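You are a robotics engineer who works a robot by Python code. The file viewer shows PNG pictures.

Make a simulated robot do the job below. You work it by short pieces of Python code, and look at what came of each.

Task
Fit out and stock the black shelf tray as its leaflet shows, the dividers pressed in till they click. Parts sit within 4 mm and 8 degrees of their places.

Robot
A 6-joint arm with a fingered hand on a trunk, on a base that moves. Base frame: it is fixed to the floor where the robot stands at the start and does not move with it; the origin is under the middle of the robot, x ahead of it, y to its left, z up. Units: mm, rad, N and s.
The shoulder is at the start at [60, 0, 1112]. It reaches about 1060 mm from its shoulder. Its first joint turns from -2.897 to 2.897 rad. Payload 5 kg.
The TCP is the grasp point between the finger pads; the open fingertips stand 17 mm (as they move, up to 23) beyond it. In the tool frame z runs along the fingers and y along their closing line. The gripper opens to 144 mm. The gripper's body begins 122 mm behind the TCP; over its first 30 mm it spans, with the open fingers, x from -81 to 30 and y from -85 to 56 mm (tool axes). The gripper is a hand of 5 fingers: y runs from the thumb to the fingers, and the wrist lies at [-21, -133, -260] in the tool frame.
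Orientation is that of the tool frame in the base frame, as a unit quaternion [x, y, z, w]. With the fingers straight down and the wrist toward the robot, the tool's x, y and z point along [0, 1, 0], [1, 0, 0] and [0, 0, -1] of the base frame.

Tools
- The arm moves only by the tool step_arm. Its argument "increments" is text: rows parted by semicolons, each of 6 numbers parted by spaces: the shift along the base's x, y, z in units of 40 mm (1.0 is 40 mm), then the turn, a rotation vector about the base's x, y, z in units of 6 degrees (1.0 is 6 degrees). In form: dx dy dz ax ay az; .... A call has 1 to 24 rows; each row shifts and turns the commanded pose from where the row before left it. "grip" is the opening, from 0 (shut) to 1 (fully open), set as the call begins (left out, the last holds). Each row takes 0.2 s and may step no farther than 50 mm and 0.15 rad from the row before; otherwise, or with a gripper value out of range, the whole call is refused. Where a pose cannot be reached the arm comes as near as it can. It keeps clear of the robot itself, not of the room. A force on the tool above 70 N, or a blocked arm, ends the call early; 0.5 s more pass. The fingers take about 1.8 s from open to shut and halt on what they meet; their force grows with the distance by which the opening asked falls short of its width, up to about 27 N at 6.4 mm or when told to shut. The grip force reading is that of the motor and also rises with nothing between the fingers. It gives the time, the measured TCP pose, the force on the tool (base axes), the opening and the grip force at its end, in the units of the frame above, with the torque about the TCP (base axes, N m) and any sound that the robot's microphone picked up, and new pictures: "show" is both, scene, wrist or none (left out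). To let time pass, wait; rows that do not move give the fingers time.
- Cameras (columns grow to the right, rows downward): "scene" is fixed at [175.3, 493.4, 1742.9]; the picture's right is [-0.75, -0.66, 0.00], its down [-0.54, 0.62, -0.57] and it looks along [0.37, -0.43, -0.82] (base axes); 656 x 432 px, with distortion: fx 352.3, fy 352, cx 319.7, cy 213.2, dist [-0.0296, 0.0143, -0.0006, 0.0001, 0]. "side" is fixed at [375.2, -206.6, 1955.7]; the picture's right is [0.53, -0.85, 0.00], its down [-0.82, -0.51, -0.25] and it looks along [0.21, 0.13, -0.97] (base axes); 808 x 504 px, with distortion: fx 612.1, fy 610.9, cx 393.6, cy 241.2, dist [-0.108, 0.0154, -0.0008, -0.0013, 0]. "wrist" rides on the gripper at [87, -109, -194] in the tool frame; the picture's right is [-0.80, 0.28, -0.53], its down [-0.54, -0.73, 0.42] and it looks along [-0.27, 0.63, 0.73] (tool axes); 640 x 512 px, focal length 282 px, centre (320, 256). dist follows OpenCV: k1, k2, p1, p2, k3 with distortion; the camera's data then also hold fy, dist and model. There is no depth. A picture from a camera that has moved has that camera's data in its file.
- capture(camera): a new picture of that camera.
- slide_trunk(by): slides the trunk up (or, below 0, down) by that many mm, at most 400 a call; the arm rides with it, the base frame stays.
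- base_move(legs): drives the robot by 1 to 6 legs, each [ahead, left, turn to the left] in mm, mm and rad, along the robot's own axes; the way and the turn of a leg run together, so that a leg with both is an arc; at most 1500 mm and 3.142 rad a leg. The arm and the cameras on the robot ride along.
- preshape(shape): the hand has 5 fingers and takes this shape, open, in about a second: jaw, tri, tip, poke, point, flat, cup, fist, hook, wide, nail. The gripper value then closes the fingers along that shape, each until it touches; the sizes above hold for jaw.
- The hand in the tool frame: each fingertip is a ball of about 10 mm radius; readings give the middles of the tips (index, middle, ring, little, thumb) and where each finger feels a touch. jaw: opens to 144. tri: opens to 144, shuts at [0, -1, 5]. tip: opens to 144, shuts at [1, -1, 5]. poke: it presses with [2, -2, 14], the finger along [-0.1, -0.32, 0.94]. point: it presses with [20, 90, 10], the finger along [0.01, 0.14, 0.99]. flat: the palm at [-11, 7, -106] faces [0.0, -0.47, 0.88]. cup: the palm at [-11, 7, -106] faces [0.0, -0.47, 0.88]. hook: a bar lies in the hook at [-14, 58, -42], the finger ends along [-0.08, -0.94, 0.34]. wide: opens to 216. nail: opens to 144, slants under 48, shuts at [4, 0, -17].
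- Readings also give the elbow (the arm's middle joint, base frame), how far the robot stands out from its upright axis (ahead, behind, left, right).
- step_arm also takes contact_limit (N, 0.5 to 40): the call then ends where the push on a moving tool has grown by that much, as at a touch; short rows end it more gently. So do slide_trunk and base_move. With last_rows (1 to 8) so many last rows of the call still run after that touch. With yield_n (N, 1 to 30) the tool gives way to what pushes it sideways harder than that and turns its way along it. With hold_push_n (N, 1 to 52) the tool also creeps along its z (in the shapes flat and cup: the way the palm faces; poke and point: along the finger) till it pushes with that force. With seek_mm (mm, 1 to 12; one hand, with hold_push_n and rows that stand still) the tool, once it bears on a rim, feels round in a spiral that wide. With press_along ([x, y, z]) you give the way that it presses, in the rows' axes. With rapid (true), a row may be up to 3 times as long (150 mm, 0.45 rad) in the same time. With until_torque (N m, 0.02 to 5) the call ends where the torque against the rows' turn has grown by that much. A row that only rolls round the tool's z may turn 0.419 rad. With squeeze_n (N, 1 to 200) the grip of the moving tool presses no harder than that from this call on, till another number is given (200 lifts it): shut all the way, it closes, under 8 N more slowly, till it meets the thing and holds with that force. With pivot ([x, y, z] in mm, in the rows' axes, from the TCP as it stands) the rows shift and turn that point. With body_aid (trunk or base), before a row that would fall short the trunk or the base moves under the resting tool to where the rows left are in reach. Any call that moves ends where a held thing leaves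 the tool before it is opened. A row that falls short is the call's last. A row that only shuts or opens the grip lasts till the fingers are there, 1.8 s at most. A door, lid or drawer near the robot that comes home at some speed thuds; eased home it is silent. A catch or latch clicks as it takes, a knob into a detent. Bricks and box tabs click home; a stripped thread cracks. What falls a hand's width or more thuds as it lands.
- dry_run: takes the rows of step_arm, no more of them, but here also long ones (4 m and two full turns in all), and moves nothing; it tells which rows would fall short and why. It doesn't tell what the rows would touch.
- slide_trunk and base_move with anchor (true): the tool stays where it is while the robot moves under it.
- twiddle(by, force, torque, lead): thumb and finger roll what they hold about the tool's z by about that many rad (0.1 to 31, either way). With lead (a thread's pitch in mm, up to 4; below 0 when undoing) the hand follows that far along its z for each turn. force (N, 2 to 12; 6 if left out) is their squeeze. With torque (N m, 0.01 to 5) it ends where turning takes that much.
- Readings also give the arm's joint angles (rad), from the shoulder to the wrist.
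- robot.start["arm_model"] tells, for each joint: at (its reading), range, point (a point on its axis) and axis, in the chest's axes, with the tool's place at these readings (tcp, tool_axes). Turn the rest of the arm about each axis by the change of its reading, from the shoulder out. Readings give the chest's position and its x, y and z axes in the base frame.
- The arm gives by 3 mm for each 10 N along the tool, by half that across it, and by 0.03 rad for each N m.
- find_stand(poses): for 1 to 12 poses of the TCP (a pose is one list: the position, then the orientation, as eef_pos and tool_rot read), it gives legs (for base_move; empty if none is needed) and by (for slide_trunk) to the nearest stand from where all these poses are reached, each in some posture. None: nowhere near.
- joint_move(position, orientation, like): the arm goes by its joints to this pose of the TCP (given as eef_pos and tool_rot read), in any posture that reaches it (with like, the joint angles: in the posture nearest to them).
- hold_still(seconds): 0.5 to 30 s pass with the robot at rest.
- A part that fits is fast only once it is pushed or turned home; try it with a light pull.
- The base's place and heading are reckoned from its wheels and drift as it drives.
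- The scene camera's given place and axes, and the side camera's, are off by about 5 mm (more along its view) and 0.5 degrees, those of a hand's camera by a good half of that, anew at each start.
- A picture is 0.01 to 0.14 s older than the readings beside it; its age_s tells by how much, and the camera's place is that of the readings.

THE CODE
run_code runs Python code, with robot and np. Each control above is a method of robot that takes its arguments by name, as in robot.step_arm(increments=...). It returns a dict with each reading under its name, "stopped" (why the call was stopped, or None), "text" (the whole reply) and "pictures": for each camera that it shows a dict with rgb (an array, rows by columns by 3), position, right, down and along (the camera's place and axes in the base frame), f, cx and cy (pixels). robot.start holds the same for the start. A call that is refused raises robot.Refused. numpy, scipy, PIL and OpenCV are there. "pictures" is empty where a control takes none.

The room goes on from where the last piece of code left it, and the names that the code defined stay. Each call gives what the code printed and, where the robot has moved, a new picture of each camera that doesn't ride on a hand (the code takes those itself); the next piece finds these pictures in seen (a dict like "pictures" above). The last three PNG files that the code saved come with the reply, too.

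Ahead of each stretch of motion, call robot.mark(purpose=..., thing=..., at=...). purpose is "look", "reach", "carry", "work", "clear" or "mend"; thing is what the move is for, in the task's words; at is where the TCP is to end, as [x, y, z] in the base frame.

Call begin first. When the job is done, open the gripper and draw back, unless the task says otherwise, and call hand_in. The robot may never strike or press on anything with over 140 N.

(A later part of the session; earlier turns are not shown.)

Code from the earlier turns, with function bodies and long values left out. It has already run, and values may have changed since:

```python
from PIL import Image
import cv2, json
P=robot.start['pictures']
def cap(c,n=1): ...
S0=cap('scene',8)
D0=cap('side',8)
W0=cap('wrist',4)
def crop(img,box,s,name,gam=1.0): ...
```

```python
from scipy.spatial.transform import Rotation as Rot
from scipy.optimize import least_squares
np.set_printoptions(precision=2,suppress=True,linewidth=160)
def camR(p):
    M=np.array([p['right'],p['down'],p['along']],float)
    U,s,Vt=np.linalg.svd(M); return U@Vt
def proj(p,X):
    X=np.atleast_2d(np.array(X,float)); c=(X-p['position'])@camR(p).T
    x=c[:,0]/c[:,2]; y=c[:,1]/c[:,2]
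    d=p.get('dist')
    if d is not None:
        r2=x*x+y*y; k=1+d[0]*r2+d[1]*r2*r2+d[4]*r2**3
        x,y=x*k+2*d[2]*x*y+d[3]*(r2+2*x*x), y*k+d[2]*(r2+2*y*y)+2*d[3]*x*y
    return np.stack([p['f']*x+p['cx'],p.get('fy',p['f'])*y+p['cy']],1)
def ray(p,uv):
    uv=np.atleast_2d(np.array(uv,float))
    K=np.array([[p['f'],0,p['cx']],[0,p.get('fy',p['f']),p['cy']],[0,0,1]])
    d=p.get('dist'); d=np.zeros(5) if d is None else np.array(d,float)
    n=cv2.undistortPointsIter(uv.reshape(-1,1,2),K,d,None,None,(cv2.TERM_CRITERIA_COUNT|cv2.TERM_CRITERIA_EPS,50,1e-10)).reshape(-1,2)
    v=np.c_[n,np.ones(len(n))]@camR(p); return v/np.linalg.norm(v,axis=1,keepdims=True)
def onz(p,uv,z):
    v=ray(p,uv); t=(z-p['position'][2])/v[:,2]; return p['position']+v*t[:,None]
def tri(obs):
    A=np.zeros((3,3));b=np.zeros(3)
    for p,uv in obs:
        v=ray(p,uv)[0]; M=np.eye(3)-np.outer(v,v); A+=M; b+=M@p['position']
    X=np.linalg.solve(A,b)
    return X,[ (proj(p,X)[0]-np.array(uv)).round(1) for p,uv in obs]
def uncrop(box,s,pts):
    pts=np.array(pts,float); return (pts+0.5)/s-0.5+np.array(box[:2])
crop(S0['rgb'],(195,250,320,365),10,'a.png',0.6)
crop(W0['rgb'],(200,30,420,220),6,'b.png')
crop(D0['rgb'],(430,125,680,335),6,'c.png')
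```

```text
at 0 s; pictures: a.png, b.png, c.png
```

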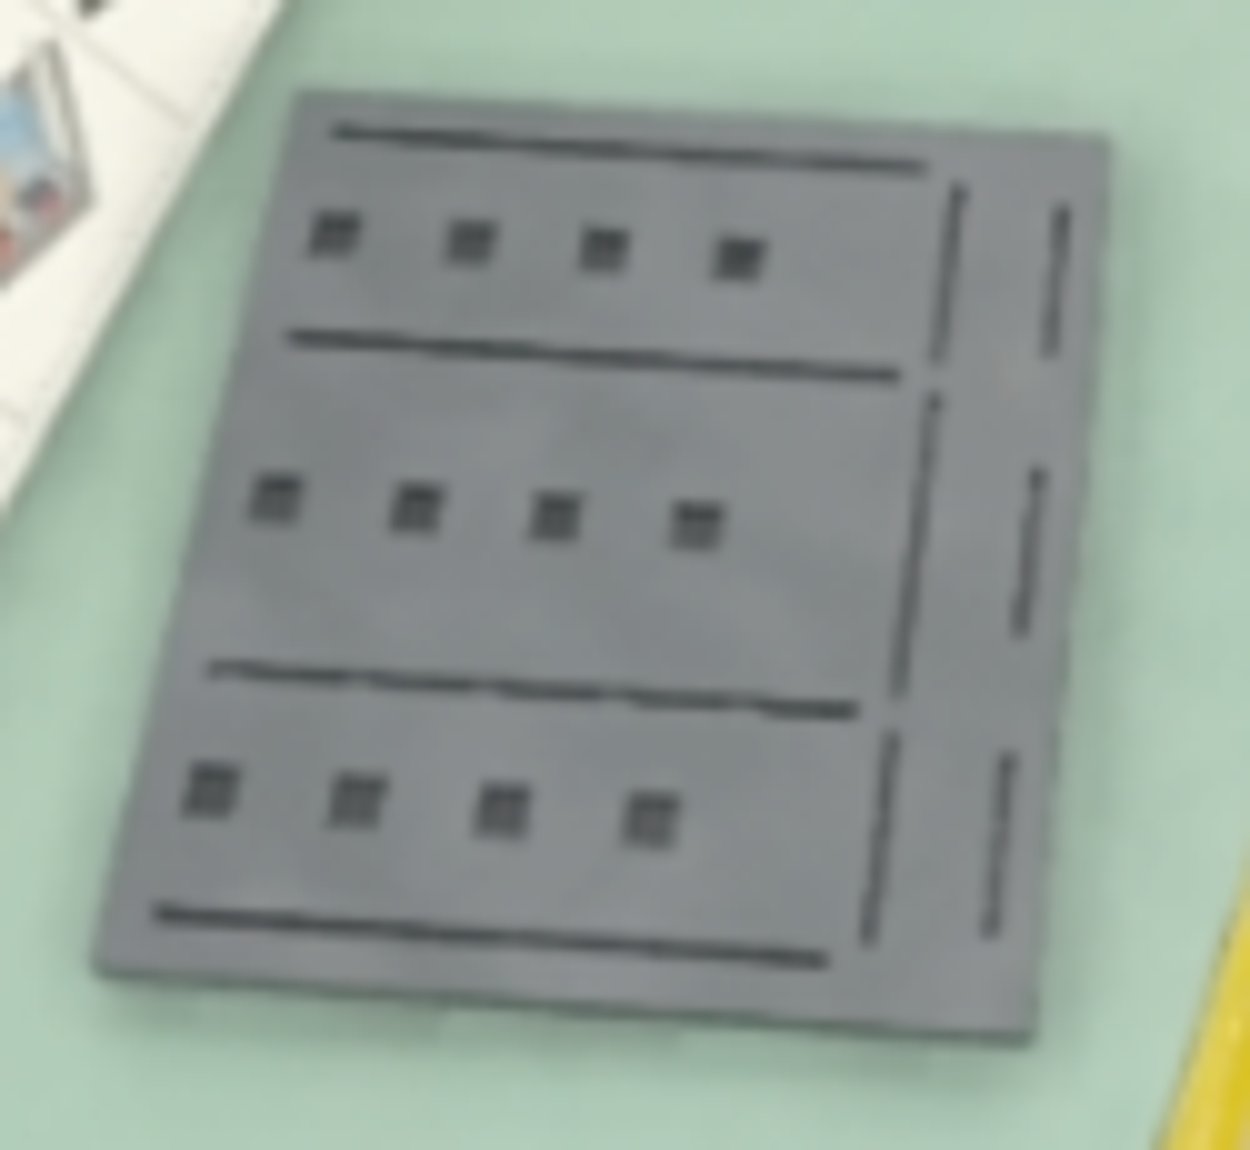

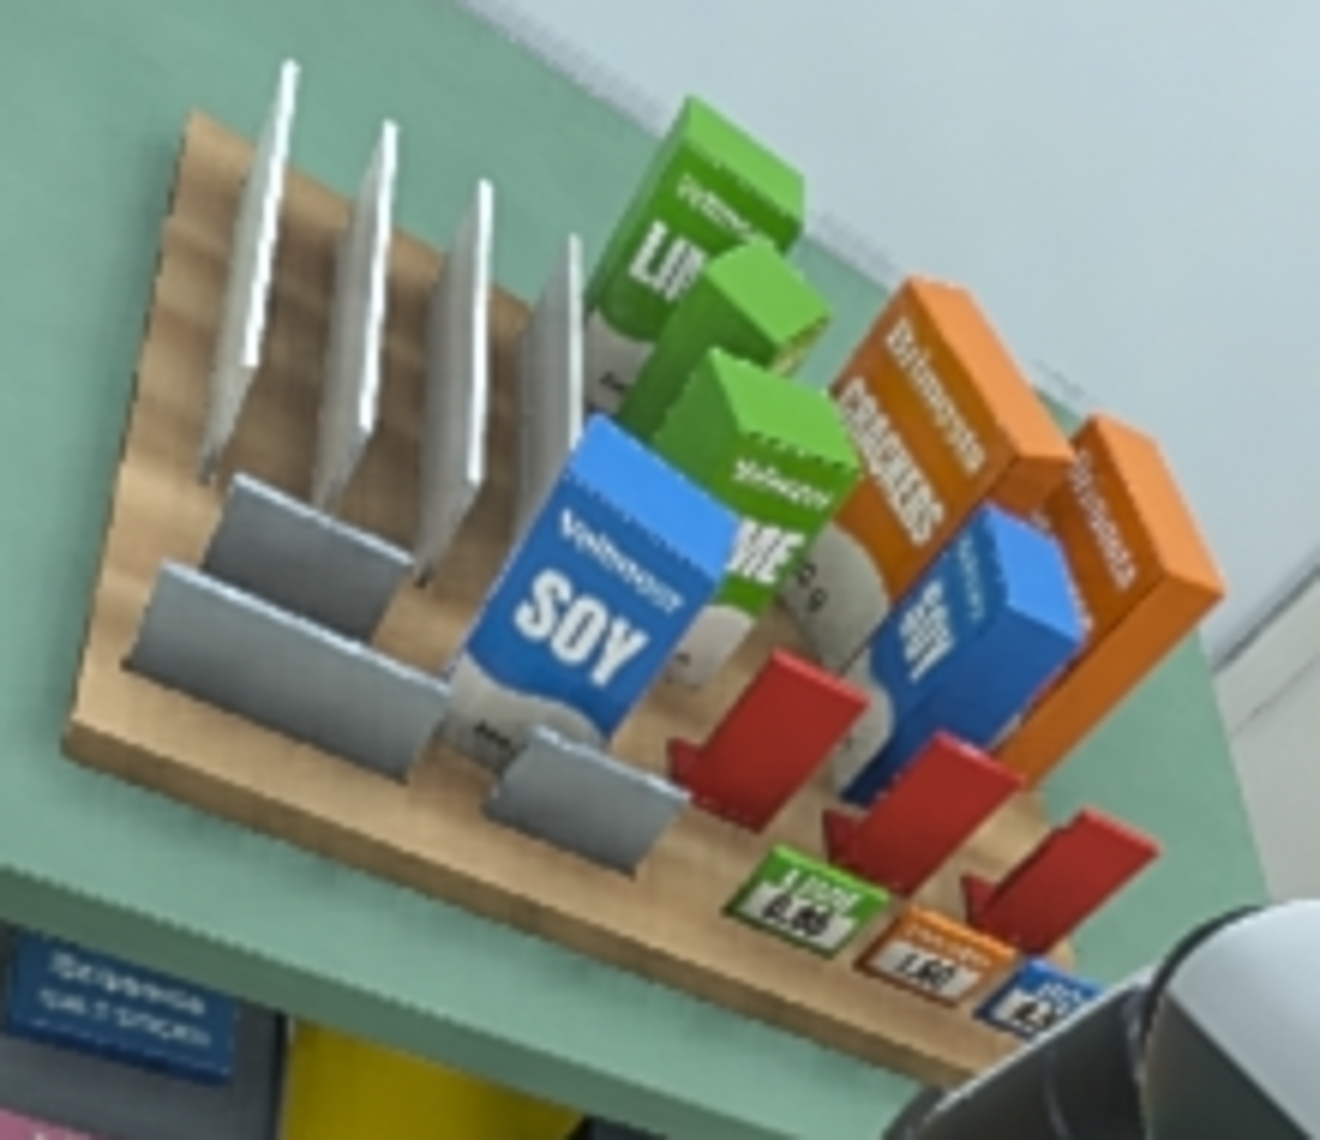

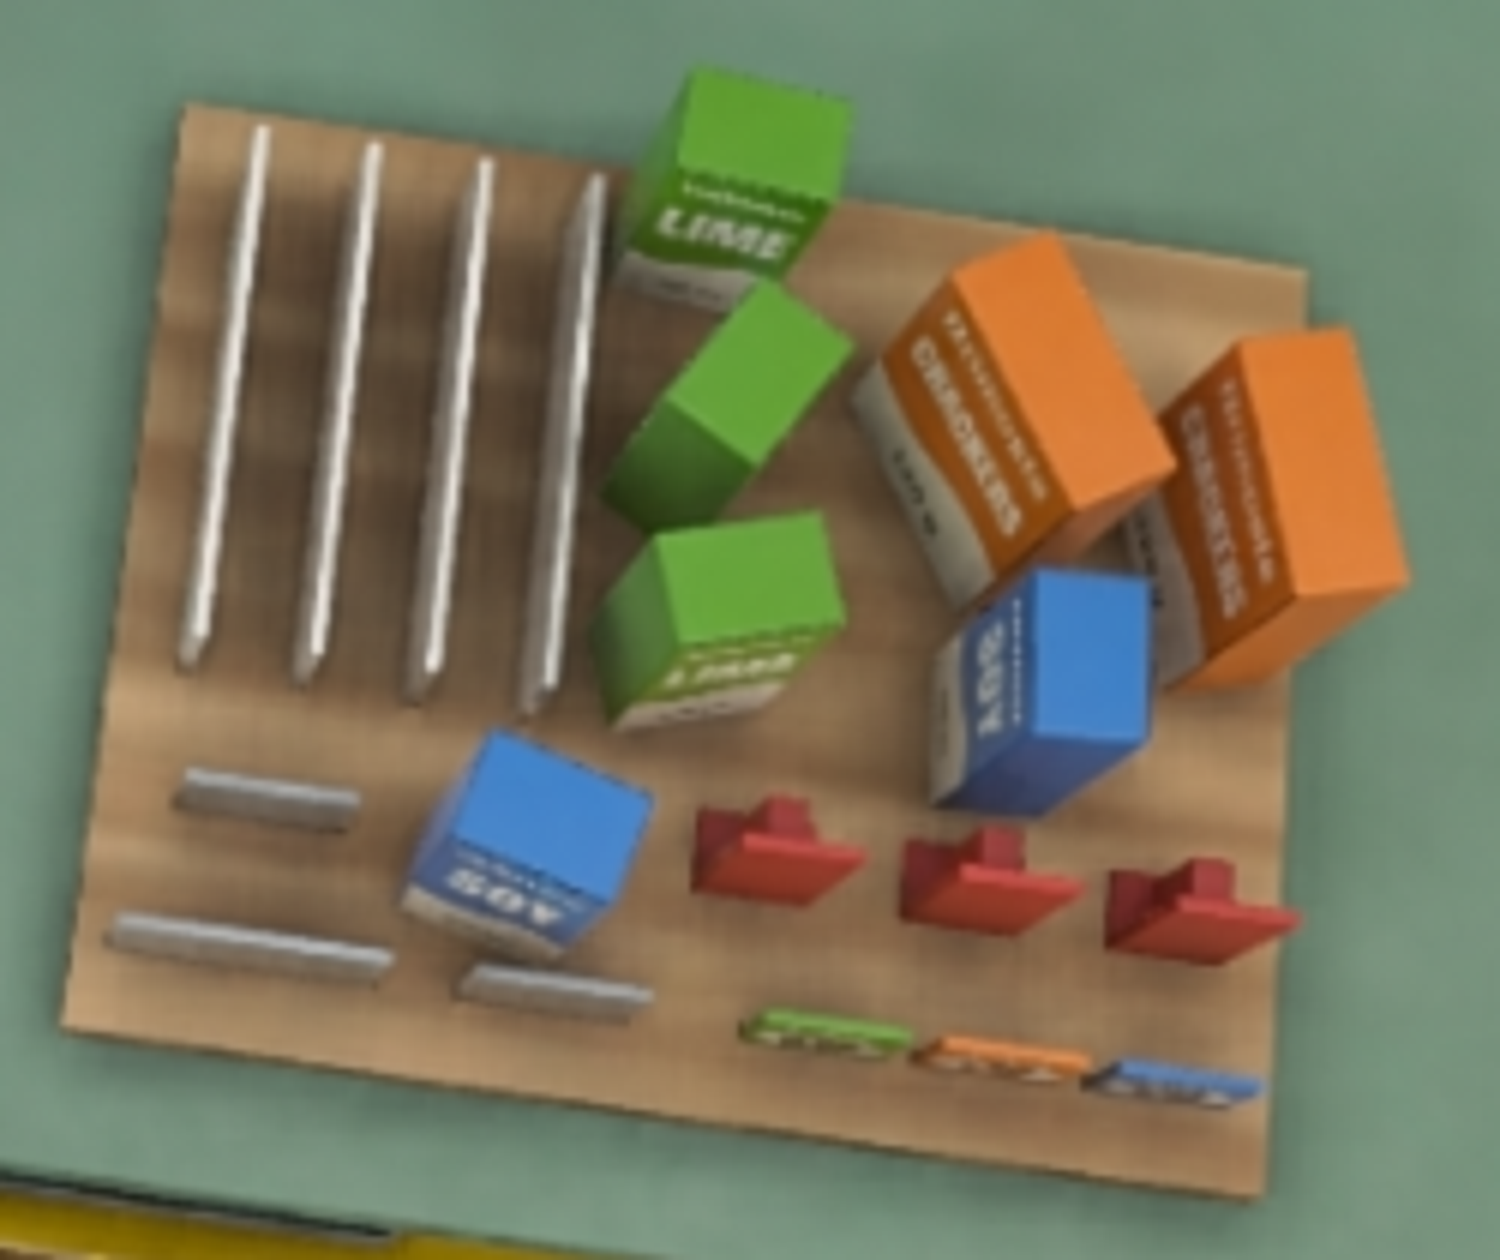

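```python
OBS=[] # (picname, pointname, uv)
PICS={'S0':S0,'D0':D0,'W0':W0}
def add(pic,box,s,d):
    for k,v in d.items(): OBS.append((pic,k,uncrop(box,s,v)))
d={}
for l,pts in zip('LMR',[[(278,270),(280,410),(281,552),(282,697)],[(583,235),(587,374),(590,517),(594,662)],[(890,200),(896,340),(902,483),(909,628)]]):
    for i,q in enumerate(pts): d[f'h{l}{3-i}']=q
d.update(tBL=(107,213),tBR=(1066,104),tFR=(1122,1008),tFL=(107,1114),d0b=(158,256),d0f=(158,904),d1b=(400,227),d1f=(410,877),d2b=(765,186),d2f=(790,835),d3b=(1012,159),d3f=(1046,808),
 f0l=(177,937),f0r=(392,914),f1l=(430,910),f1r=(773,875),f2l=(810,870),f2r=(1030,847),l0l=(194,1058),l0r=(381,1039),l1l=(513,1023),l1r=(699,1003),l2l=(833,989),l2r=(1021,969))
add('D0',(135,115),8,d)
d={}
for l,pts in zip('RML',[[(335,233),(471,242),(604,249),(739,259)],[(276,498),(417,507),(555,517),(697,525)],[(211,790),(357,800),(503,810),(651,820)]]):
    for i,q in enumerate(pts): d[f'h{l}{3-i}']=q
d.update(tBR=(297,90),tFR=(1110,135),tFL=(1033,1033),tBL=(90,965),d3b=(331,131),d3f=(928,168),d2b=(286,337),d2f=(901,376),d1b=(207,668),d1f=(859,711),d0b=(152,913),d0f=(829,961),
 f2r=(959,183),f2l=(937,366),f1r=(935,392),f1l=(898,699),f0r=(893,730),f0l=(868,947),l2r=(1063,203),l2l=(1049,358),l1r=(1038,466),l1l=(1020,638),l0r=(1008,751),l0l=(990,940))
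add('S0',(195,250),10,d)
add('D0',(430,125),6,dict(bBL=(187,102),bBR=(1308,270),bFR=(1263,1195),bFL=(62,1025),
 D0b=(263,127),D1b=(375,143),D2b=(486,159),D3b=(598,175),D0f=(200,638),D1f=(316,655),D2f=(432,671),D3f=(549,688),
 G1a=(697,65),G1b=(853,102),G1c=(838,205),G1d=(678,168),
 G2a=(768,278),G2b=(856,343),G2c=(757,463),G2d=(668,396),
 G3a=(657,533),G3b=(820,511),G3c=(846,620),G3d=(680,645),
 O1a=(952,272),O1b=(1052,230),O1c=(1176,465),O1d=(1074,511),
 O2a=(1243,338),O2b=(1348,327),O2c=(1410,582),O2d=(1299,596),
 B1a=(497,730),B1b=(656,792),B1c=(612,902),B1d=(452,840),
 B2a=(1037,568),B2b=(1151,576),B2c=(1148,742),B2d=(1033,734),
 F0l=(187,775),F0r=(360,800),F1l=(118,920),F1r=(393,960),F2l=(477,970),F2r=(654,996),
 P0l=(745,838),P0r=(866,856),P1l=(962,871),P1r=(1083,888),P2l=(1180,902),P2r=(1301,919),
 L0l=(765,1015),L0r=(915,1035),L1l=(940,1042),L1r=(1092,1062),L2l=(1117,1066),L2r=(1262,1087)))
add('S0',(260,70),9,dict(bBL=(82,835),bFL=(860,1038),bFR=(1092,392),D0b=(150,727),D1b=(182,662),D2b=(218,597),D3b=(252,540),D0f=(578,828),D1f=(607,762),D2f=(638,695),D3f=(665,632),
 G1a=(222,390),G1b=(290,316),G1c=(360,340),G1d=(292,415),
 G2a=(408,382),G2b=(470,347),G2c=(553,410),G2d=(490,450),
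 G3a=(596,474),G3b=(600,388),G3c=(690,388),G3d=(688,476),
 O1a=(440,268),O1b=(420,213),O1c=(622,188),O1d=(642,243),
 O2a=(528,143),O2b=(533,90),O2c=(730,95),O2d=(730,148),
 B1a=(733,588),B1b=(805,510),B1c=(884,545),B1d=(812,622),
 B2a=(668,292),B2b=(690,238),B2c=(808,258),B2d=(795,312),P2r=(933,257),L2r=(1027,340)))
add('W0',(200,30),6,dict(bBL=(192,108),bFL=(72,718),D0b=(290,62),D1b=(390,122),D2b=(485,181),D3b=(574,236),D0f=(250,366),D1f=(367,428),D2f=(473,481),
 G1a=(690,96),G1b=(803,175),G1c=(803,222),G1d=(683,142),G2a=(757,238),G2b=(832,312),G2c=(782,350),G2d=(703,268),
 G3a=(712,347),G3b=(828,392),G3c=(862,470),G3d=(742,425),O1a=(911,277),O1b=(962,284),O1c=(1075,462),O1d=(1021,455),
 O2a=(1097,412),O2b=(1140,425),O2c=(1224,592),O2d=(1172,574),B1a=(600,414),B1b=(742,517),B1c=(718,573),B1d=(568,465),
 B2a=(987,505),B2b=(1050,537),B2c=(1088,643),B2d=(1018,612),
 F0l=(238,478),F0r=(414,564),F1l=(166,565),F1r=(450,693),F2l=(534,731),F2r=(690,797),
 P0l=(777,651),P0r=(868,700),P1l=(940,735),P1r=(1022,778),P2l=(1084,811),P2r=(1160,850),L0l=(778,846),L0r=(892,896),L1l=(910,908),L1r=(1018,953),L2l=(1032,960)))
names=list(dict.fromkeys(k for _,k,_ in OBS))
X0={}
for n in names:
    o=[(PICS[p],uv) for p,k,uv in OBS if k==n]
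    if len(o)>1:
        X,r=tri(o); X0[n]=X; print(n,X.round(1),np.array(r).ravel())
```

```text
hL3 [563.  464.8 785.8] [ 0.4 -3.6  2.6  1.1]
hL2 [532.1 440.6 784.2] [ 0.5 -3.5  2.5  1.1]
hL1 [501.  416.4 783. ] [ 0.5 -3.4  2.4  1.1]
hL0 [469.7 392.  782.1] [ 0.6 -3.2  2.3  1. ]
hM3 [612.7 399.9 787.9] [ 0.4 -3.4  2.3  1. ]
hM2 [581.7 375.5 786.9] [ 0.4 -3.1  2.1  0.9]
hM1 [550.7 351.6 785.4] [ 0.5 -3.2  2.1  0.9]
hM0 [519.4 326.9 785. ] [ 0.5 -3.   2.   0.9]
hR3 [662.3 335.6 789.2] [ 0.3 -3.1  2.   0.9]
hR2 [631.  311.2 788.2] [ 0.4 -2.9  1.8  0.8]
hR1 [600.  286.8 787.8] [ 0.4 -2.9  1.9  0.8]
hR0 [569.  262.6 786. ] [ 0.4 -2.7  1.7  0.8]
tBL [551.8 515.5 784.5] [ 0.4 -3.6  2.7  1.1]
tBR [708.4 312.3 788.1] [ 0.3 -2.7  1.7  0.8]
tFR [516.  159.8 782. ] [ 0.5 -2.5  1.5  0.7]
tFL [356.8 364.4 776.8] [ 0.7 -2.6  1.9  0.9]
d0b [549.7 496.  784.5] [ 0.4 -3.7  2.8  1.1]
d0f [408.5 386.5 779.5] [ 0.7 -3.1  2.2  1. ]
d1b [589.6 444.  786.5] [ 0.4 -3.6  2.5  1.1]
d1f [448.7 334.  781.9] [ 0.6 -3.1  2.1  0.9]
d2b [648.4 366.5 788.4] [ 0.3 -3.1  2.1  0.9]
d2f [508.5 256.9 783.5] [ 0.5 -2.7  1.8  0.8]
d3b [688.3 314.7 790.2] [ 0.3 -3.1  2.   0.9]
d3f [548.1 204.9 785.8] [ 0.5 -2.5  1.6  0.7]
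f0l [403.8 377.1 778.5] [ 0.7 -2.9  2.1  0.9]
f0r [438.2 331.8 782.2] [ 0.6 -3.   2.   0.9]
f1l [444.  324.6 780.7] [ 0.6 -2.8  1.9  0.8]
f1r [497.6 254.1 784. ] [ 0.5 -2.7  1.7  0.8]
f2l [503.6 247.6 782. ] [ 0.5 -2.5  1.7  0.7]
f2r [537.6 202.3 785.9] [ 0.5 -2.5  1.6  0.7]
l0l [381.  354.4 777.2] [ 0.7 -2.9  2.1  0.9]
l0r [410.8 315.  780.7] [ 0.7 -3.   2.1  0.9]
l1l [431.4 289.6 778.1] [ 0.6 -2.6  1.8  0.8]
l1r [460.5 250.7 782.7] [ 0.6 -2.6  1.7  0.8]
l2l [481.3 224.4 781.5] [ 0.5 -2.4  1.6  0.7]
l2r [510.5 186.3 784.3] [ 0.5 -2.5  1.6  0.7]
bBL [896.8 -52.  778.2] [ 2.9 -0.1  0.4  1.2 -1.2 -2.3]
bFR [ 744.5 -538.4  791.4] [-0.3  1.4 -0.6 -0.3]
bFL [ 594.  -179.8  776.6] [ 1.7 -0.1  0.3  0.5 -1.1 -1.2]
D0b [882.8 -84.2 823.8] [ 3.  -0.2  0.5  1.4 -0.9 -2.6]
D1b [ 898.4 -118.6  823.8] [ 3.1 -0.4  0.6  1.5 -0.8 -2.5]
D2b [ 912.7 -153.9  824.5] [ 3.4 -0.1  0.5  1.7 -0.6 -2.7]
D3b [ 927.6 -188.6  823.8] [ 3.3  0.2  0.4  1.5 -0.7 -2.5]
D0f [ 717.8 -155.3  824. ] [ 2.7 -0.3  0.6  1.4 -0.7 -2.5]
D1f [ 732.7 -190.   823.4] [ 2.8 -0.1  0.5  1.4 -0.6 -2.5]
D2f [ 746.5 -224.4  824.9] [ 2.5  0.3  0.3  1.5 -0.  -2.5]
D3f [ 756.8 -253.5  838.3] [ 0.2 -0.9  0.4  0.2]
G1a [ 949.5 -199.3  882.9] [ 3.6  0.4  0.3  1.8 -0.4 -3. ]
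G1b [ 960.9 -248.3  885.8] [ 3.1  1.8 -0.4  1.5  0.1 -2.8]
G1c [ 929.2 -259.2  884.1] [ 2.8  0.8  0.   1.4 -0.1 -2.4]
G1d [ 917.3 -209.3  881. ] [ 3.3 -0.7  0.7  1.9 -0.3 -2.7]
G2a [ 895.4 -251.5  883.5] [ 2.7  0.7  0.   1.8  0.6 -2.7]
G2b [ 891.9 -286.2  882.6] [ 3.1  0.7  0.1  1.7  0.  -2.7]
G2c [ 840.1 -279.1  882.6] [ 3.6  0.9  0.2  1.7 -0.4 -3.1]
G2d [ 843.6 -243.8  883.7] [ 3.   0.8  0.1  1.5 -0.2 -2.7]
G3a [ 802.6 -261.9  883.5] [ 2.9  0.7  0.2  1.4 -0.4 -2.6]
G3b [ 835.  -301.3  884.1] [ 2.5  1.  -0.   1.4  0.2 -2.3]
G3c [ 807.5 -324.8  884.3] [ 2.5  1.3 -0.2  1.4  0.3 -2.4]
G3d [ 774.1 -284.5  884.1] [ 2.6  0.8  0.1  1.3 -0.1 -2.4]
O1a [ 921.6 -301.1  898.6] [ 3.7  1.   0.1  1.6 -0.5 -2.9]
O1b [ 950.7 -320.3  899.8] [ 3.   0.8  0.   1.8  0.4 -2.6]
O1c [ 900.4 -389.8  898.8] [ 3.1  2.1 -0.4  1.6  0.3 -2.7]
O1d [ 870.7 -368.9  898.2] [ 3.1  1.7 -0.2  1.5 -0.  -2.7]
O2a [ 951.4 -389.7  898. ] [ 3.4  1.5 -0.1  1.4 -0.3 -2.5]
O2b [ 970.8 -413.3  900.9] [ 1.8  1.  -0.4  1.8  1.6 -1.9]
O2c [ 905.8 -468.7  899.4] [ 2.7  2.  -0.5  1.8  1.  -2.4]
O2d [ 883.3 -441.9  898.8] [ 3.3  2.3 -0.4  1.5  0.  -2.7]
B1a [ 721.9 -249.6  882.2] [ 2.6  0.5  0.2  1.  -0.8 -2.3]
B1b [ 728.4 -300.4  883.8] [ 2.2  1.4 -0.2  1.  -0.2 -2.3]
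B1c [ 691.6 -304.3  884.9] [ 1.8  0.9 -0.1  1.   0.1 -2. ]
B1d [ 685.  -253.4  884.1] [ 2.2 -0.2  0.5  1.2 -0.3 -2. ]
B2a [ 855.4 -369.   882.4] [ 2.8  1.5 -0.1  1.2 -0.3 -2.3]
B2b [ 870.2 -399.   884.2] [ 1.7  1.6 -0.5  1.4  1.  -1.9]
B2c [ 823.8 -424.1  883.3] [ 3.   1.6 -0.1  1.3 -0.3 -2.4]
B2d [ 806.9 -393.7  882.5] [ 3.5  2.1 -0.1  1.2 -0.9 -2.8]
F0l [ 677.1 -173.7  814.1] [ 1.8  0.5 -2.  -1. ]
F0r [ 699.4 -225.2  813.3] [ 1.9  0.7 -1.9 -1.1]
F1l [ 624.6 -178.8  814.2] [ 1.7  0.4 -2.  -0.9]
F1r [ 659.4 -258.8  812.9] [ 1.1  0.5 -1.2 -0.6]
F2l [ 671.  -284.1  812.2] [ 1.6  0.7 -1.5 -0.9]
F2r [ 693.  -336.2  813.5] [ 1.4  0.8 -1.3 -0.9]
P0l [ 743.4 -333.3  844.7] [ 1.6  0.9 -1.4 -1. ]
P0r [ 758.9 -368.9  843.6] [ 1.5  1.  -1.3 -0.9]
P1l [ 770.4 -397.3  844.6] [ 1.6  1.1 -1.4 -1. ]
P1r [ 786.2 -433.1  843.8] [ 1.6  1.2 -1.3 -1. ]
P2l [ 798.9 -461.9  842.9] [ 1.6  1.2 -1.3 -1. ]
P2r [ 811.2 -498.3  848.4] [ 2.   2.3 -0.5  1.   0.2 -1.9]
L0l [ 707.2 -370.4  810. ] [ 1.5  1.  -1.4 -1. ]
L0r [ 727.  -415.2  809.7] [ 1.6  1.2 -1.4 -1. ]
L1l [ 729.5 -423.4  808.8] [ 1.6  1.2 -1.4 -1.1]
L1r [ 749.3 -469.1  809.8] [ 1.7  1.5 -1.5 -1.2]
L2l [ 752.7 -476.4  809. ] [ 1.5  1.3 -1.3 -1.1]
L2r [ 765.9 -513.   823.9] [-0.1  0.7 -0.3 -0.1]
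at 0 s; pictures: none, as the robot has not moved
```

```python
BAD={('D0','D3f'),('S0','D3f'),('S0','L2r'),('S0','P2r')}
CORR={'S':np.zeros(6),'D':np.zeros(6),'W':np.zeros(6)}
def corr(p,c):
    R=camR(p); q=dict(p)
    q['position']=np.array(p['position'])+R.T@c[:3]
    R2=Rot.from_rotvec(c[3:]).as_matrix()@R
    q['right'],q['down'],q['along']=R2; return q
def CP(n): return corr(PICS[n],CORR[n[0]])
def zgroup(n):
    if n[0] in 'htdfl' : return 'tray'
    if n[0]=='b': return 'board'
    if n[0]=='D': return 'div'
    if n[0] in 'GB': return 'gb'
    if n[0]=='O': return 'or'
    if n[0]=='F': return 'fr'
    if n[0]=='P': return 'pu'
    if n[0]=='L': return 'la'
    return n
def BA(sig=0.35,verbose=True):
    obs=[o for o in OBS if (o[0],o[1]) not in BAD]
    names=list(dict.fromkeys(k for _,k,_ in obs)); groups=list(dict.fromkeys(zgroup(n) for n in names))
    z0={g:np.mean([X0[n][2] for n in names if n in X0 and zgroup(n)==g]) for g in groups}
    xy=[]
    for n in names:
        if n in X0: xy.append(X0[n][:2])
        else:
            p,_,uv=[o for o in obs if o[1]==n][0]; xy.append(onz(CP(p),uv,z0[zgroup(n)])[0,:2])
    x0=np.r_[CORR['S'],CORR['D'],CORR['W'],[z0[g] for g in groups],np.ravel(xy)]
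    gi=np.array([groups.index(zgroup(n)) for n in names]); ng=len(groups)
    per={p:(np.array([names.index(k) for q,k,_ in obs if q==p]),np.array([uv for q,k,uv in obs if q==p])) for p in dict.fromkeys(o[0] for o in obs)}
    def un(x): return {'S':x[:6],'D':x[6:12],'W':x[12:18]},np.c_[x[18+ng:].reshape(-1,2),x[18:18+ng][gi]]
    def f(x):
        C,X=un(x); r=[]
        for p,(i,uv) in per.items(): r.append(((proj(corr(PICS[p],C[p[0]]),X[i])-uv)/sig).ravel())
        for k,(a,b) in {'S':(4,.006),'D':(4,.006),'W':(2,.0035)}.items(): r.append(C[k]/np.array([a,a,a*1.5,b,b,b]))
        return np.concatenate(r)
    s=least_squares(f,x0,loss='soft_l1',x_scale='jac')
    C,X=un(s.x); CORR.update({k:v.copy() for k,v in C.items()})
    for n,x in zip(names,X): X0[n]=x
    if verbose:
        for k,v in C.items(): print(k,v[:3],np.degrees(v[3:]))
        print({g:round(z,1) for g,z in zip(groups,s.x[18:18+ng])})
        cov=np.linalg.inv(s.jac.T@s.jac); print('sd z',np.sqrt(np.diag(cov))[18:18+ng])
        for p,(i,uv) in per.items():
            e=proj(CP(p),X[i])-uv; print(p,'rms',np.sqrt((e**2).mean()).round(2),[(names[j],ee.round(1)) for j,ee in zip(i,e) if np.abs(ee).max()>1])
BA()
def frame(o,a,b):
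    u=X0[b][:2]-X0[a][:2]; u/=np.linalg.norm(u); return X0[o][:2].copy(),u,np.array([-u[1],u[0]])
To,Tu,Tv=frame('tFL','tFL','tFR'); print('tray',To,np.degrees(np.arctan2(Tv[1],Tv[0])))
for n in X0:
    if zgroup(n)=='tray': print(n,np.round([(X0[n][:2]-To)@Tu,(X0[n][:2]-To)@Tv],1),end='; ')
Bo,Bu,Bv=frame('bFL','bFL','bFR'); print('\nboard',Bo,np.degrees(np.arctan2(Bv[1],Bv[0])))
for n in X0:
    if zgroup(n)!='tray': print(n,np.round([(X0[n][:2]-Bo)@Bu,(X0[n][:2]-Bo)@Bv],1),end='; ')
```

```text
S [1.64 1.2  8.34] [0.05 0.04 0.39]
D [ 2.32 -2.79 -6.38] [-0.01 -0.2  -0.63]
W [-0.53  0.02 -0.88] [-0.12 -0.15  0.01]
{'tray': np.float64(777.9), 'board': np.float64(774.5), 'div': np.float64(820.5), 'gb': np.float64(880.1), 'or': np.float64(895.0), 'fr': np.float64(813.4), 'pu': np.float64(844.8), 'la': np.float64(810.2)}
sd z [4.32 4.41 4.08 3.73 3.77 4.05 3.95 4.17]
D0 rms 0.17 [('B1d', array([-0.1, -1. ]))]
S0 rms 0.23 [('G1b', array([-1.2, -0.1])), ('G1d', array([ 1.2, -0. ]))]
W0 rms 0.41 [('O2b', array([1.6, 1.9])), ('B2d', array([-1.1, -1.2]))]
tray [360.4  363.14] 37.798177782296285
hL3 [ 47.5 226.8]; hL2 [ 47.6 186.8]; hL1 [ 47.5 146.9]; hL0 [ 47.4 106.8]; hM3 [129.7 226.9]; hM2 [129.8 186.9]; hM1 [129.5 147. ]; hM0 [129.5 106.8]; hR3 [211.7 227.1]; hR2 [211.6 186.8]; hR1 [211.5 146.8]; hR0 [211.3 106.7]; tBL [  0.6 248.9]; tBR [259.2 249.1]; tFR [259.6  -0. ]; tFL [0. 0.]; d0b [ 14.6 235.1]; d0f [14.1 54.5]; d1b [ 80.5 235.3]; d1f [80.1 54.5]; d2b [178.5 234.9]; d2f [178.1  54.6]; d3b [244.6 235.1]; d3f [244.   54.3]; f0l [18.8 45. ]; f0r [75.4 44.9]; f1l [84.8 44.8]; f1r [173.5  44.4]; f2l [182.6  44.7]; f2r [239.4  44.5]; l0l [22.7 12.7]; l0r [71.7 12.6]; l1l [104.9  12.9]; l1r [153.3  12.7]; l2l [187.   12.7]; l2r [235.2  12.7]; 
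board [ 596.85 -181.08] 22.93336173010267
bBL [  1.6 331.1]; bFR [401.5   0. ]; bFL [0. 0.]; D0b [ 25.6 305. ]; D1b [ 63.6 305.5]; D2b [101.9 305.3]; D3b [140.  305.2]; D0f [ 25.9 124.1]; D1f [ 64.  123.9]; D2f [101.4 124.2]; D3f [129. 119.]; G1a [158.3 321.4]; G1b [209.5 316.5]; G1c [206.6 280.1]; G1d [154.5 284.8]; G2a [185.9 251.5]; G2b [216.  233.8]; G2c [188.7 188.9]; G2d [157.9 206.7]; G3a [158.5 161.4]; G3b [208.2 176.4]; G3c [219.2 142. ]; G3d [168.4 126.5]; O1a [241.8 256.2]; O1b [271.9 276.1]; O1c [316.  202.4]; O1d [284.6 182.6]; O2a [335.7 248.8]; O2b [368.8 258.5]; O2c [391.9 176.3]; O2d [357.5 165.8]; B1a [115.   90.9]; B1b [165.1  78.4]; B1c [154.5  42.8]; B1d [104.3  56.4]; B2a [278.5 167.8]; B2b [313.3 170.9]; B2c [317.1 117. ]; B2d [281.2 113.7]; F0l [28.  79.9]; F0r [84.4 79.7]; F1l [11.9 29.3]; F1r [99.3 29.2]; F2l [127.3  29.5]; F2r [184.5  29.8]; P0l [201.9  77.6]; P0r [240.5  77.2]; P1l [271.7  77.1]; P1r [310.7  77.1]; P2l [342.1  77. ]; P2r [381.8  77. ]; L0l [221.6  29.3]; L0r [270.8  29.7]; L1l [279.   28.3]; L1r [329.4  28.9]; L2l [337.3  28.9]; L2r [385.4  28.8]; bBR [402.8 330.3];
at 0 s; pictures: none, as the robot has not moved
```

```python
# leaflet rectification from side cam
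def rect(p,corners3,W,H,sub=None):
    o,a,b=corners3
    s,t=np.meshgrid(np.linspace(*(sub[0] if sub else (0,1)),W),np.linspace(*(sub[1] if sub else (0,1)),H))
    X=o+s[...,None]*(a-o)+t[...,None]*(b-o)
    uv=proj(p,X.reshape(-1,3)).reshape(H,W,2).astype(np.float32)
    return cv2.remap(p['rgb'],uv[...,0],uv[...,1],cv2.INTER_CUBIC)
lb={}
lb['BL']=tri([(CP('D0'),uncrop((140,0),6,(178,645))),(CP('S0'),uncrop((70,135),6,(657,1168)))])
lb['BR']=tri([(CP('D0'),uncrop((140,0),6,(1315,790))),(CP('S0'),uncrop((70,135),6,(1050,452)))])
print(lb)
crop(D0['rgb'],(300,62,362,130),18,'a.png',0.7)
crop(S0['rgb'],(430,40,656,200),6,'b.png')
crop(D0['rgb'],(440,420,580,504),8,'c.png')
for uv in [(22,258),(722,358),(724,86),(102,5)]: print(onz(CP('D0'),uv,764))
```

```text
{'BL': (array([648.62, 532.64, 763.78]), [array([-0. ,  0.2]), array([-0.2, -0.1])]), 'BR': (array([813.66, 144.98, 763.77]), [array([-0. ,  0.3]), array([-0.2, -0.1])])}
[[209.6  598.05 764.  ]]
[[ 782.07 -731.98  764.  ]]
[[1347.83 -494.63  764.  ]]
[[779.13 840.79 764.  ]]
at 0 s; pictures: a.png, b.png, c.png
```

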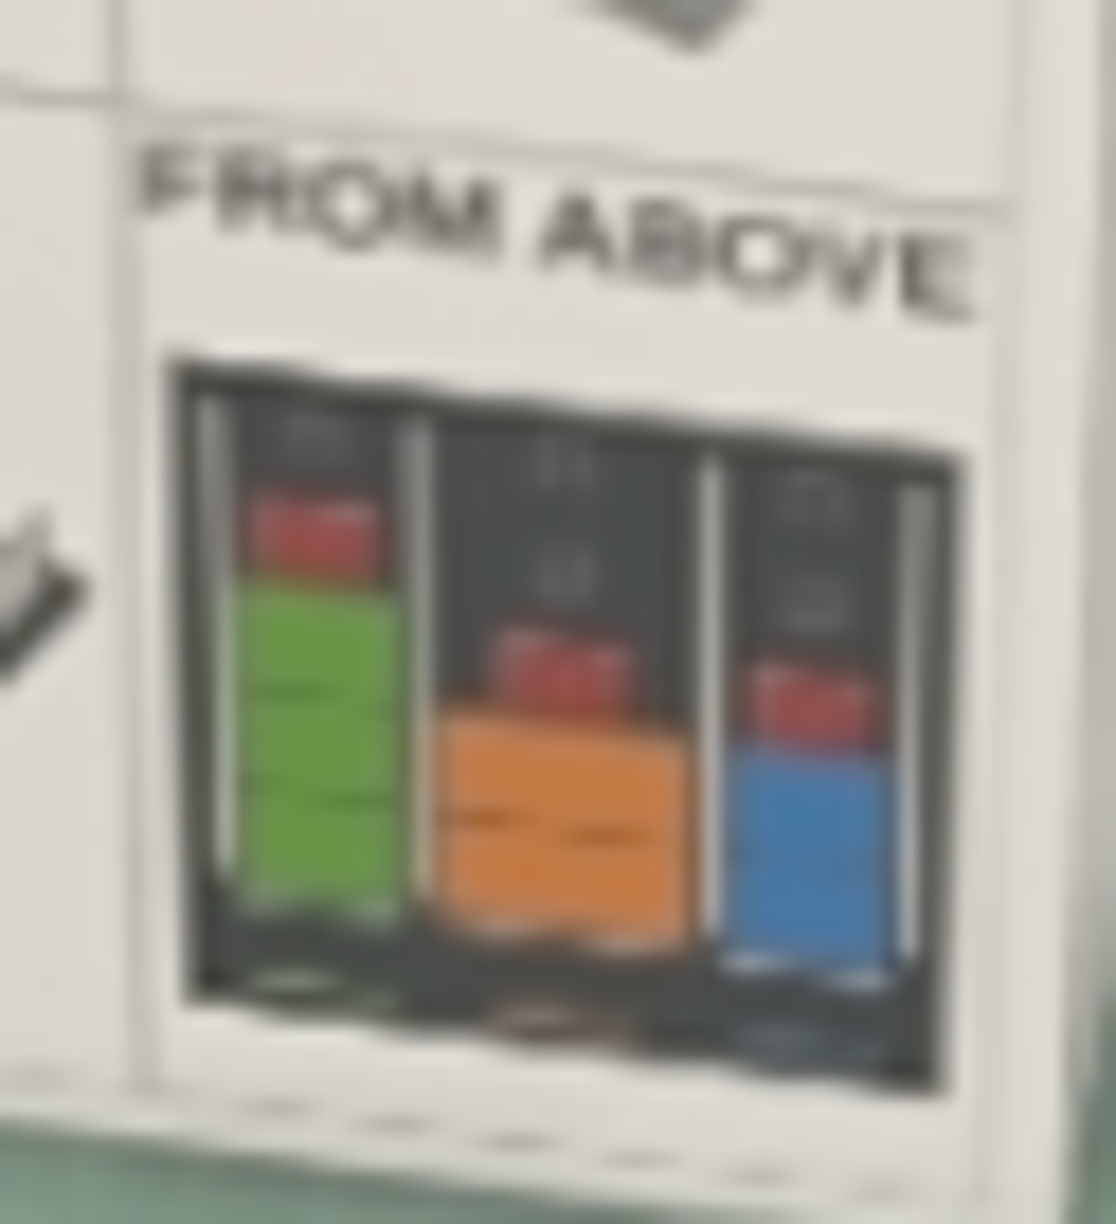

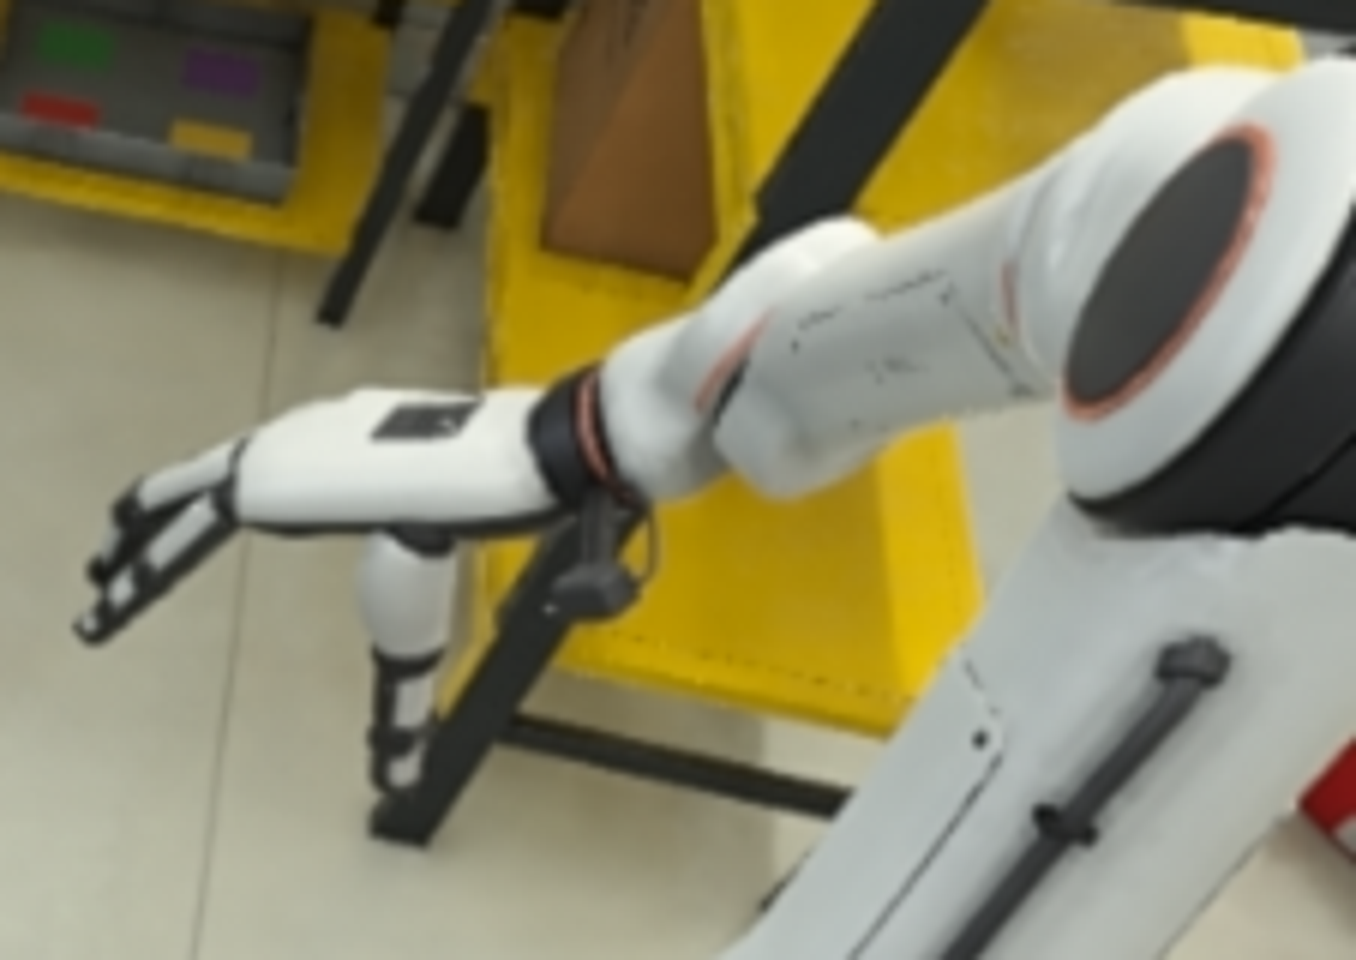

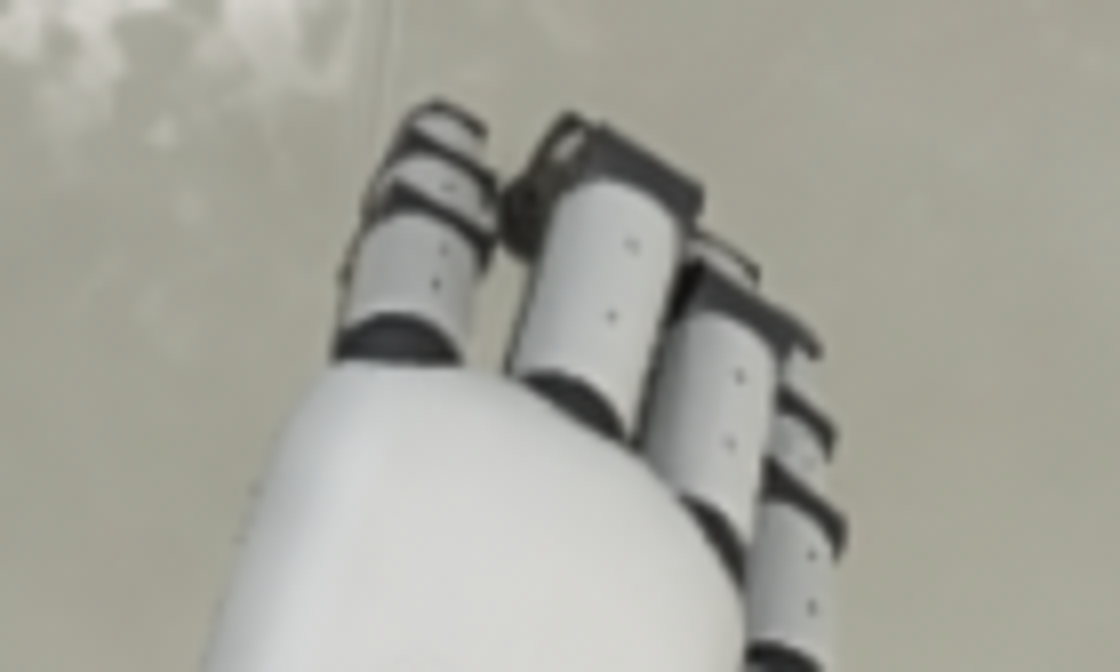

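```python
st=robot.start
def Rq(q): return Rot.from_quat(q).as_matrix()
def totool(r,X): return (np.array(X)-np.array(r['eef_pos']))@Rq(r['tool_rot'])
for n,(a,b) in dict(ttip=((398,790),(545,865)),tIP=((400,740),(590,822)),tMCP=((405,662),(690,750)),tCMC=((415,540),(880,590)),itip=((92,628),(662,490)),iMCP=((232,497),(815,440))).items():
    X,e=tri([(CP('S0'),uncrop((430,40),6,a)),(CP('W0'),uncrop((0,0),2,b))]); print(n,totool(st,X).round(),np.ravel(e))
AM=st['arm_model']; J=[0,1,3,4,5,6]
q_at=np.array(AM['at'])[J]; q_rng=np.array(AM['range'])[J]; j_pt=np.array(AM['point'])[J]; j_ax=np.array(AM['axis'])[J]; j_ax/=np.linalg.norm(j_ax,axis=1,keepdims=True)
R_at=np.array(AM['tool_axes']).T; p_at=np.array(AM['tcp'])
def rod(a,t):
    K=np.array([[0,-a[2],a[1]],[a[2],0,-a[0]],[-a[1],a[0],0]]); return np.eye(3)+np.sin(t)*K+(1-np.cos(t))*K@K
def fk(q,full=False):
    R=np.eye(3); t=np.zeros(3); ax=[];pt=[]
    for i in range(6):
        ax.append(R@j_ax[i]); pt.append(R@j_pt[i]+t)
        Ri=rod(j_ax[i],q[i]-q_at[i]); t=R@(j_pt[i]-Ri@j_pt[i])+t; R=R@Ri
    if full: return R@p_at+t,R@R_at,np.array(ax),np.array(pt)
    return R@p_at+t,R@R_at
def ik(p,R,q0,chest=(0.6,-1.6,1112.1),head=0.,it=60):
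    Rc=rod(np.array([0,0,1.]),head); p=Rc.T@(np.array(p,float)-np.array(chest)); R=Rc.T@R
    q=np.array(q0,float)
    for k in range(it):
        pp,RR,ax,pt=fk(q,True)
        e=np.r_[p-pp,300*Rot.from_matrix(R@RR.T).as_rotvec()]
        if np.linalg.norm(e)<0.05: break
        Jm=np.r_[np.cross(ax,pp-pt).T,300*ax.T]
        dq=Jm.T@np.linalg.solve(Jm@Jm.T+25*np.eye(6),e); dq*=min(1,0.3/np.abs(dq).max())
        q=np.clip(q+dq,q_rng[:,0],q_rng[:,1])
    return q,np.linalg.norm(e)
def Rtool(yaw,tx=0,ty=0):
    # yaw: heading (deg) of tool y ; tx, ty: tilts (deg) about tool x, y
    a=np.radians(yaw); y=np.array([np.cos(a),np.sin(a),0]); z=np.array([0,0,-1.]); x=np.cross(y,z)
    return np.c_[x,y,z]@Rot.from_euler('xy',[tx,ty],degrees=True).as_matrix()
def Bp(u,v,z=0): return np.r_[Bo+u*Bu+v*Bv,z]
def Tp(u,v,z=0): return np.r_[To+u*Tu+v*Tv,z]
def sweep(p,chest=(0.6,-1.6,1112.1),head=0,yaws=range(-180,181,20)):
    rad=np.degrees(np.arctan2(p[1]-chest[1],p[0]-chest[0]-60))
    out={}
    # continuous from start
    q=q_at.copy(); p0=np.array(st['eef_pos'])
    for s in np.linspace(0,1,10): q,e=ik(p0+(p-p0)*s,Rtool(rad*s),q,chest,head)
    for sg in (1,-1):
        qq=q.copy()
        for d in range(0,181,10):
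            qq,e=ik(p,Rtool(rad+sg*d),qq,chest,head)
            if d%20==0: out[sg*d]=(qq.copy(),e)
    for d in sorted(out): print('  yaw',round(rad+d),out[d][0],round(out[d][1],1))
for n,p in dict(D0=Bp(26,215,805),O2=Bp(364,212,880),tray=Tp(130,145,810)).items():
    print(n,p); sweep(p)
```

```text
ttip [ -4. -84.  15.] [ 0.1  0.1  0.3 -0.7]
tIP [ -0. -73. -17.] [ 0.1  0.1  0.3 -0.5]
tMCP [ -1. -55. -60.] [-0.1 -0.3 -1.2  1. ]
tCMC [   8.  -34. -130.] [ 0.1 -0.2 -1.3  0. ]
itip [ 5. 88.  8.] [ 0.   0.1  0.3 -0.1]
iMCP [ -2.  51. -96.] [-0.2  0.6  2.4 -0.5]
D0 [ 804.99 -121.25  805.  ]
  yaw -189 [ 0.14  1.43  0.33 -0.6   2.28  2.54] 128.6
  yaw -169 [ 0.09  1.43  0.33 -0.78  2.26  2.23] 120.9
  yaw -149 [ 0.04  1.44  0.33 -0.99  2.23  1.88] 90.5
  yaw -129 [ 0.    1.45  0.33 -1.17  2.14  1.57] 47.6
  yaw -109 [-0.02  1.5   0.25 -1.26  2.    1.29] 1.3
  yaw -89 [-0.02  1.15  0.9  -1.11  1.41  1.47] 0.0
  yaw -69 [ 0.01  1.    1.18 -1.09  1.03  1.44] 0.0
  yaw -49 [ 0.05  0.91  1.36 -1.08  0.68  1.33] 0.0
  yaw -29 [ 0.12  0.86  1.45 -0.91  0.37  1.02] 0.0
  yaw -9 [ 0.19  0.86  1.46  0.07  0.21 -0.2 ] 0.0
  yaw 11 [ 0.26  0.9   1.37  0.69  0.44 -1.24] 0.0
  yaw 31 [ 0.31  0.99  1.2   0.63  0.77 -1.65] 0.0
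  yaw 51 [ 0.34  1.14  0.93  0.44  1.15 -1.94] 0.0
  yaw 71 [ 0.34  1.44  0.36  0.16  1.66 -2.22] 0.0
  yaw 91 [ 0.32  1.43  0.36  0.    1.9  -2.56] 39.4
  yaw 111 [ 0.29  1.43  0.36 -0.16  2.08 -2.88] 71.3
  yaw 131 [ 0.24  1.43  0.36 -0.3   2.21 -2.94] 147.3
  yaw 151 [ 0.2   1.43  0.36 -0.4   2.28 -2.93] 249.2
  yaw 171 [ 0.14  1.43  0.36 -0.49  2.33 -2.91] 348.7
O2 [ 933.93 -433.7   880.  ]
  yaw -206 [ 0.46  1.34  0.33 -0.38  2.17  2.78] 312.7
  yaw -186 [ 0.41  1.34  0.33 -0.52  2.14  2.47] 307.8
  yaw -166 [ 0.37  1.34  0.33 -0.69  2.08  2.12] 285.6
  yaw -146 [ 0.34  1.35  0.33 -0.86  1.99  1.76] 248.8
  yaw -126 [ 0.32  1.35  0.33 -0.98  1.84  1.43] 206.5
  yaw -106 [ 0.32  1.36  0.33 -1.    1.63  1.16] 164.2
  yaw -86 [ 0.34  1.36  0.33 -0.92  1.38  0.91] 125.3
  yaw -66 [ 0.38  1.36  0.33 -0.75  1.15  0.61] 94.3
  yaw -46 [ 0.43  1.36  0.33 -0.5   0.98  0.22] 75.2
  yaw -26 [ 0.49  1.36  0.33 -0.21  0.91 -0.26] 72.5
  yaw -6 [ 0.54  1.36  0.33  0.03  0.98 -0.76] 89.0
  yaw 14 [ 0.57  1.36  0.33  0.16  1.15 -1.21] 119.7
  yaw 34 [ 0.6   1.36  0.33  0.19  1.37 -1.62] 158.1
  yaw 54 [ 0.6   1.36  0.33  0.14  1.61 -1.99] 199.1
  yaw 74 [ 0.59  1.36  0.33  0.05  1.83 -2.34] 237.6
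  yaw 94 [ 0.57  1.36  0.33 -0.06  2.01 -2.65] 269.6
  yaw 114 [ 0.54  1.36  0.33 -0.16  2.13 -2.93] 295.2
  yaw 134 [ 0.51  1.36  0.33 -0.23  2.21 -2.95] 358.0
  yaw 154 [ 0.47  1.36  0.33 -0.29  2.28 -2.94] 439.6
tray [554.65 349.29 810.  ]
  yaw -145 [-0.91  0.92  0.86  2.86 -2.29  1.1 ] 530.6
  yaw -125 [-0.97  1.13  0.62  2.86 -2.86  1.23] 614.0
  yaw -105 [-0.85  1.07  0.9   2.86 -2.19  0.34] 324.6
  yaw -85 [-0.82  0.96  1.21  2.86 -1.74 -0.13] 141.9
  yaw -65 [-0.84  0.85  1.45  2.86 -1.42 -0.42] 17.8
  yaw -45 [-0.84  0.75  1.65  2.63 -1.13 -0.66] 0.0
  yaw -25 [-0.82  0.66  1.82  2.33 -0.85 -0.86] 0.0
  yaw -5 [-0.76  0.59  1.95  1.98 -0.56 -1.01] 0.0
  yaw 15 [-0.67  0.55  2.02  1.51 -0.28 -1.04] 0.0
  yaw 35 [-0.57  0.55  2.02  2.75  0.09 -2.83] 0.0
  yaw 55 [-0.48  0.58  1.96  1.44  0.33 -2.  ] 0.0
  yaw 75 [-0.42  0.65  1.83  1.03  0.62 -2.07] 0.0
  yaw 95 [-0.39  0.74  1.67  0.72  0.91 -2.23] 0.0
  yaw 115 [-0.4   0.84  1.47  0.45  1.2  -2.44] 0.0
  yaw 135 [-0.42  0.95  1.26  0.2   1.5  -2.68] 0.0
  yaw 155 [-0.47  1.06  1.06 -0.06  1.78 -2.96] 0.0
  yaw 175 [-0.52  1.16  0.88 -0.33  2.04 -3.  ] 87.5
  yaw 195 [-0.59  1.2   0.78 -0.59  2.22 -3.  ] 190.1
  yaw 215 [-0.67  1.17  0.83 -0.77  2.24 -3.  ] 271.5
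at 0 s; pictures: none, as the robot has not moved
```

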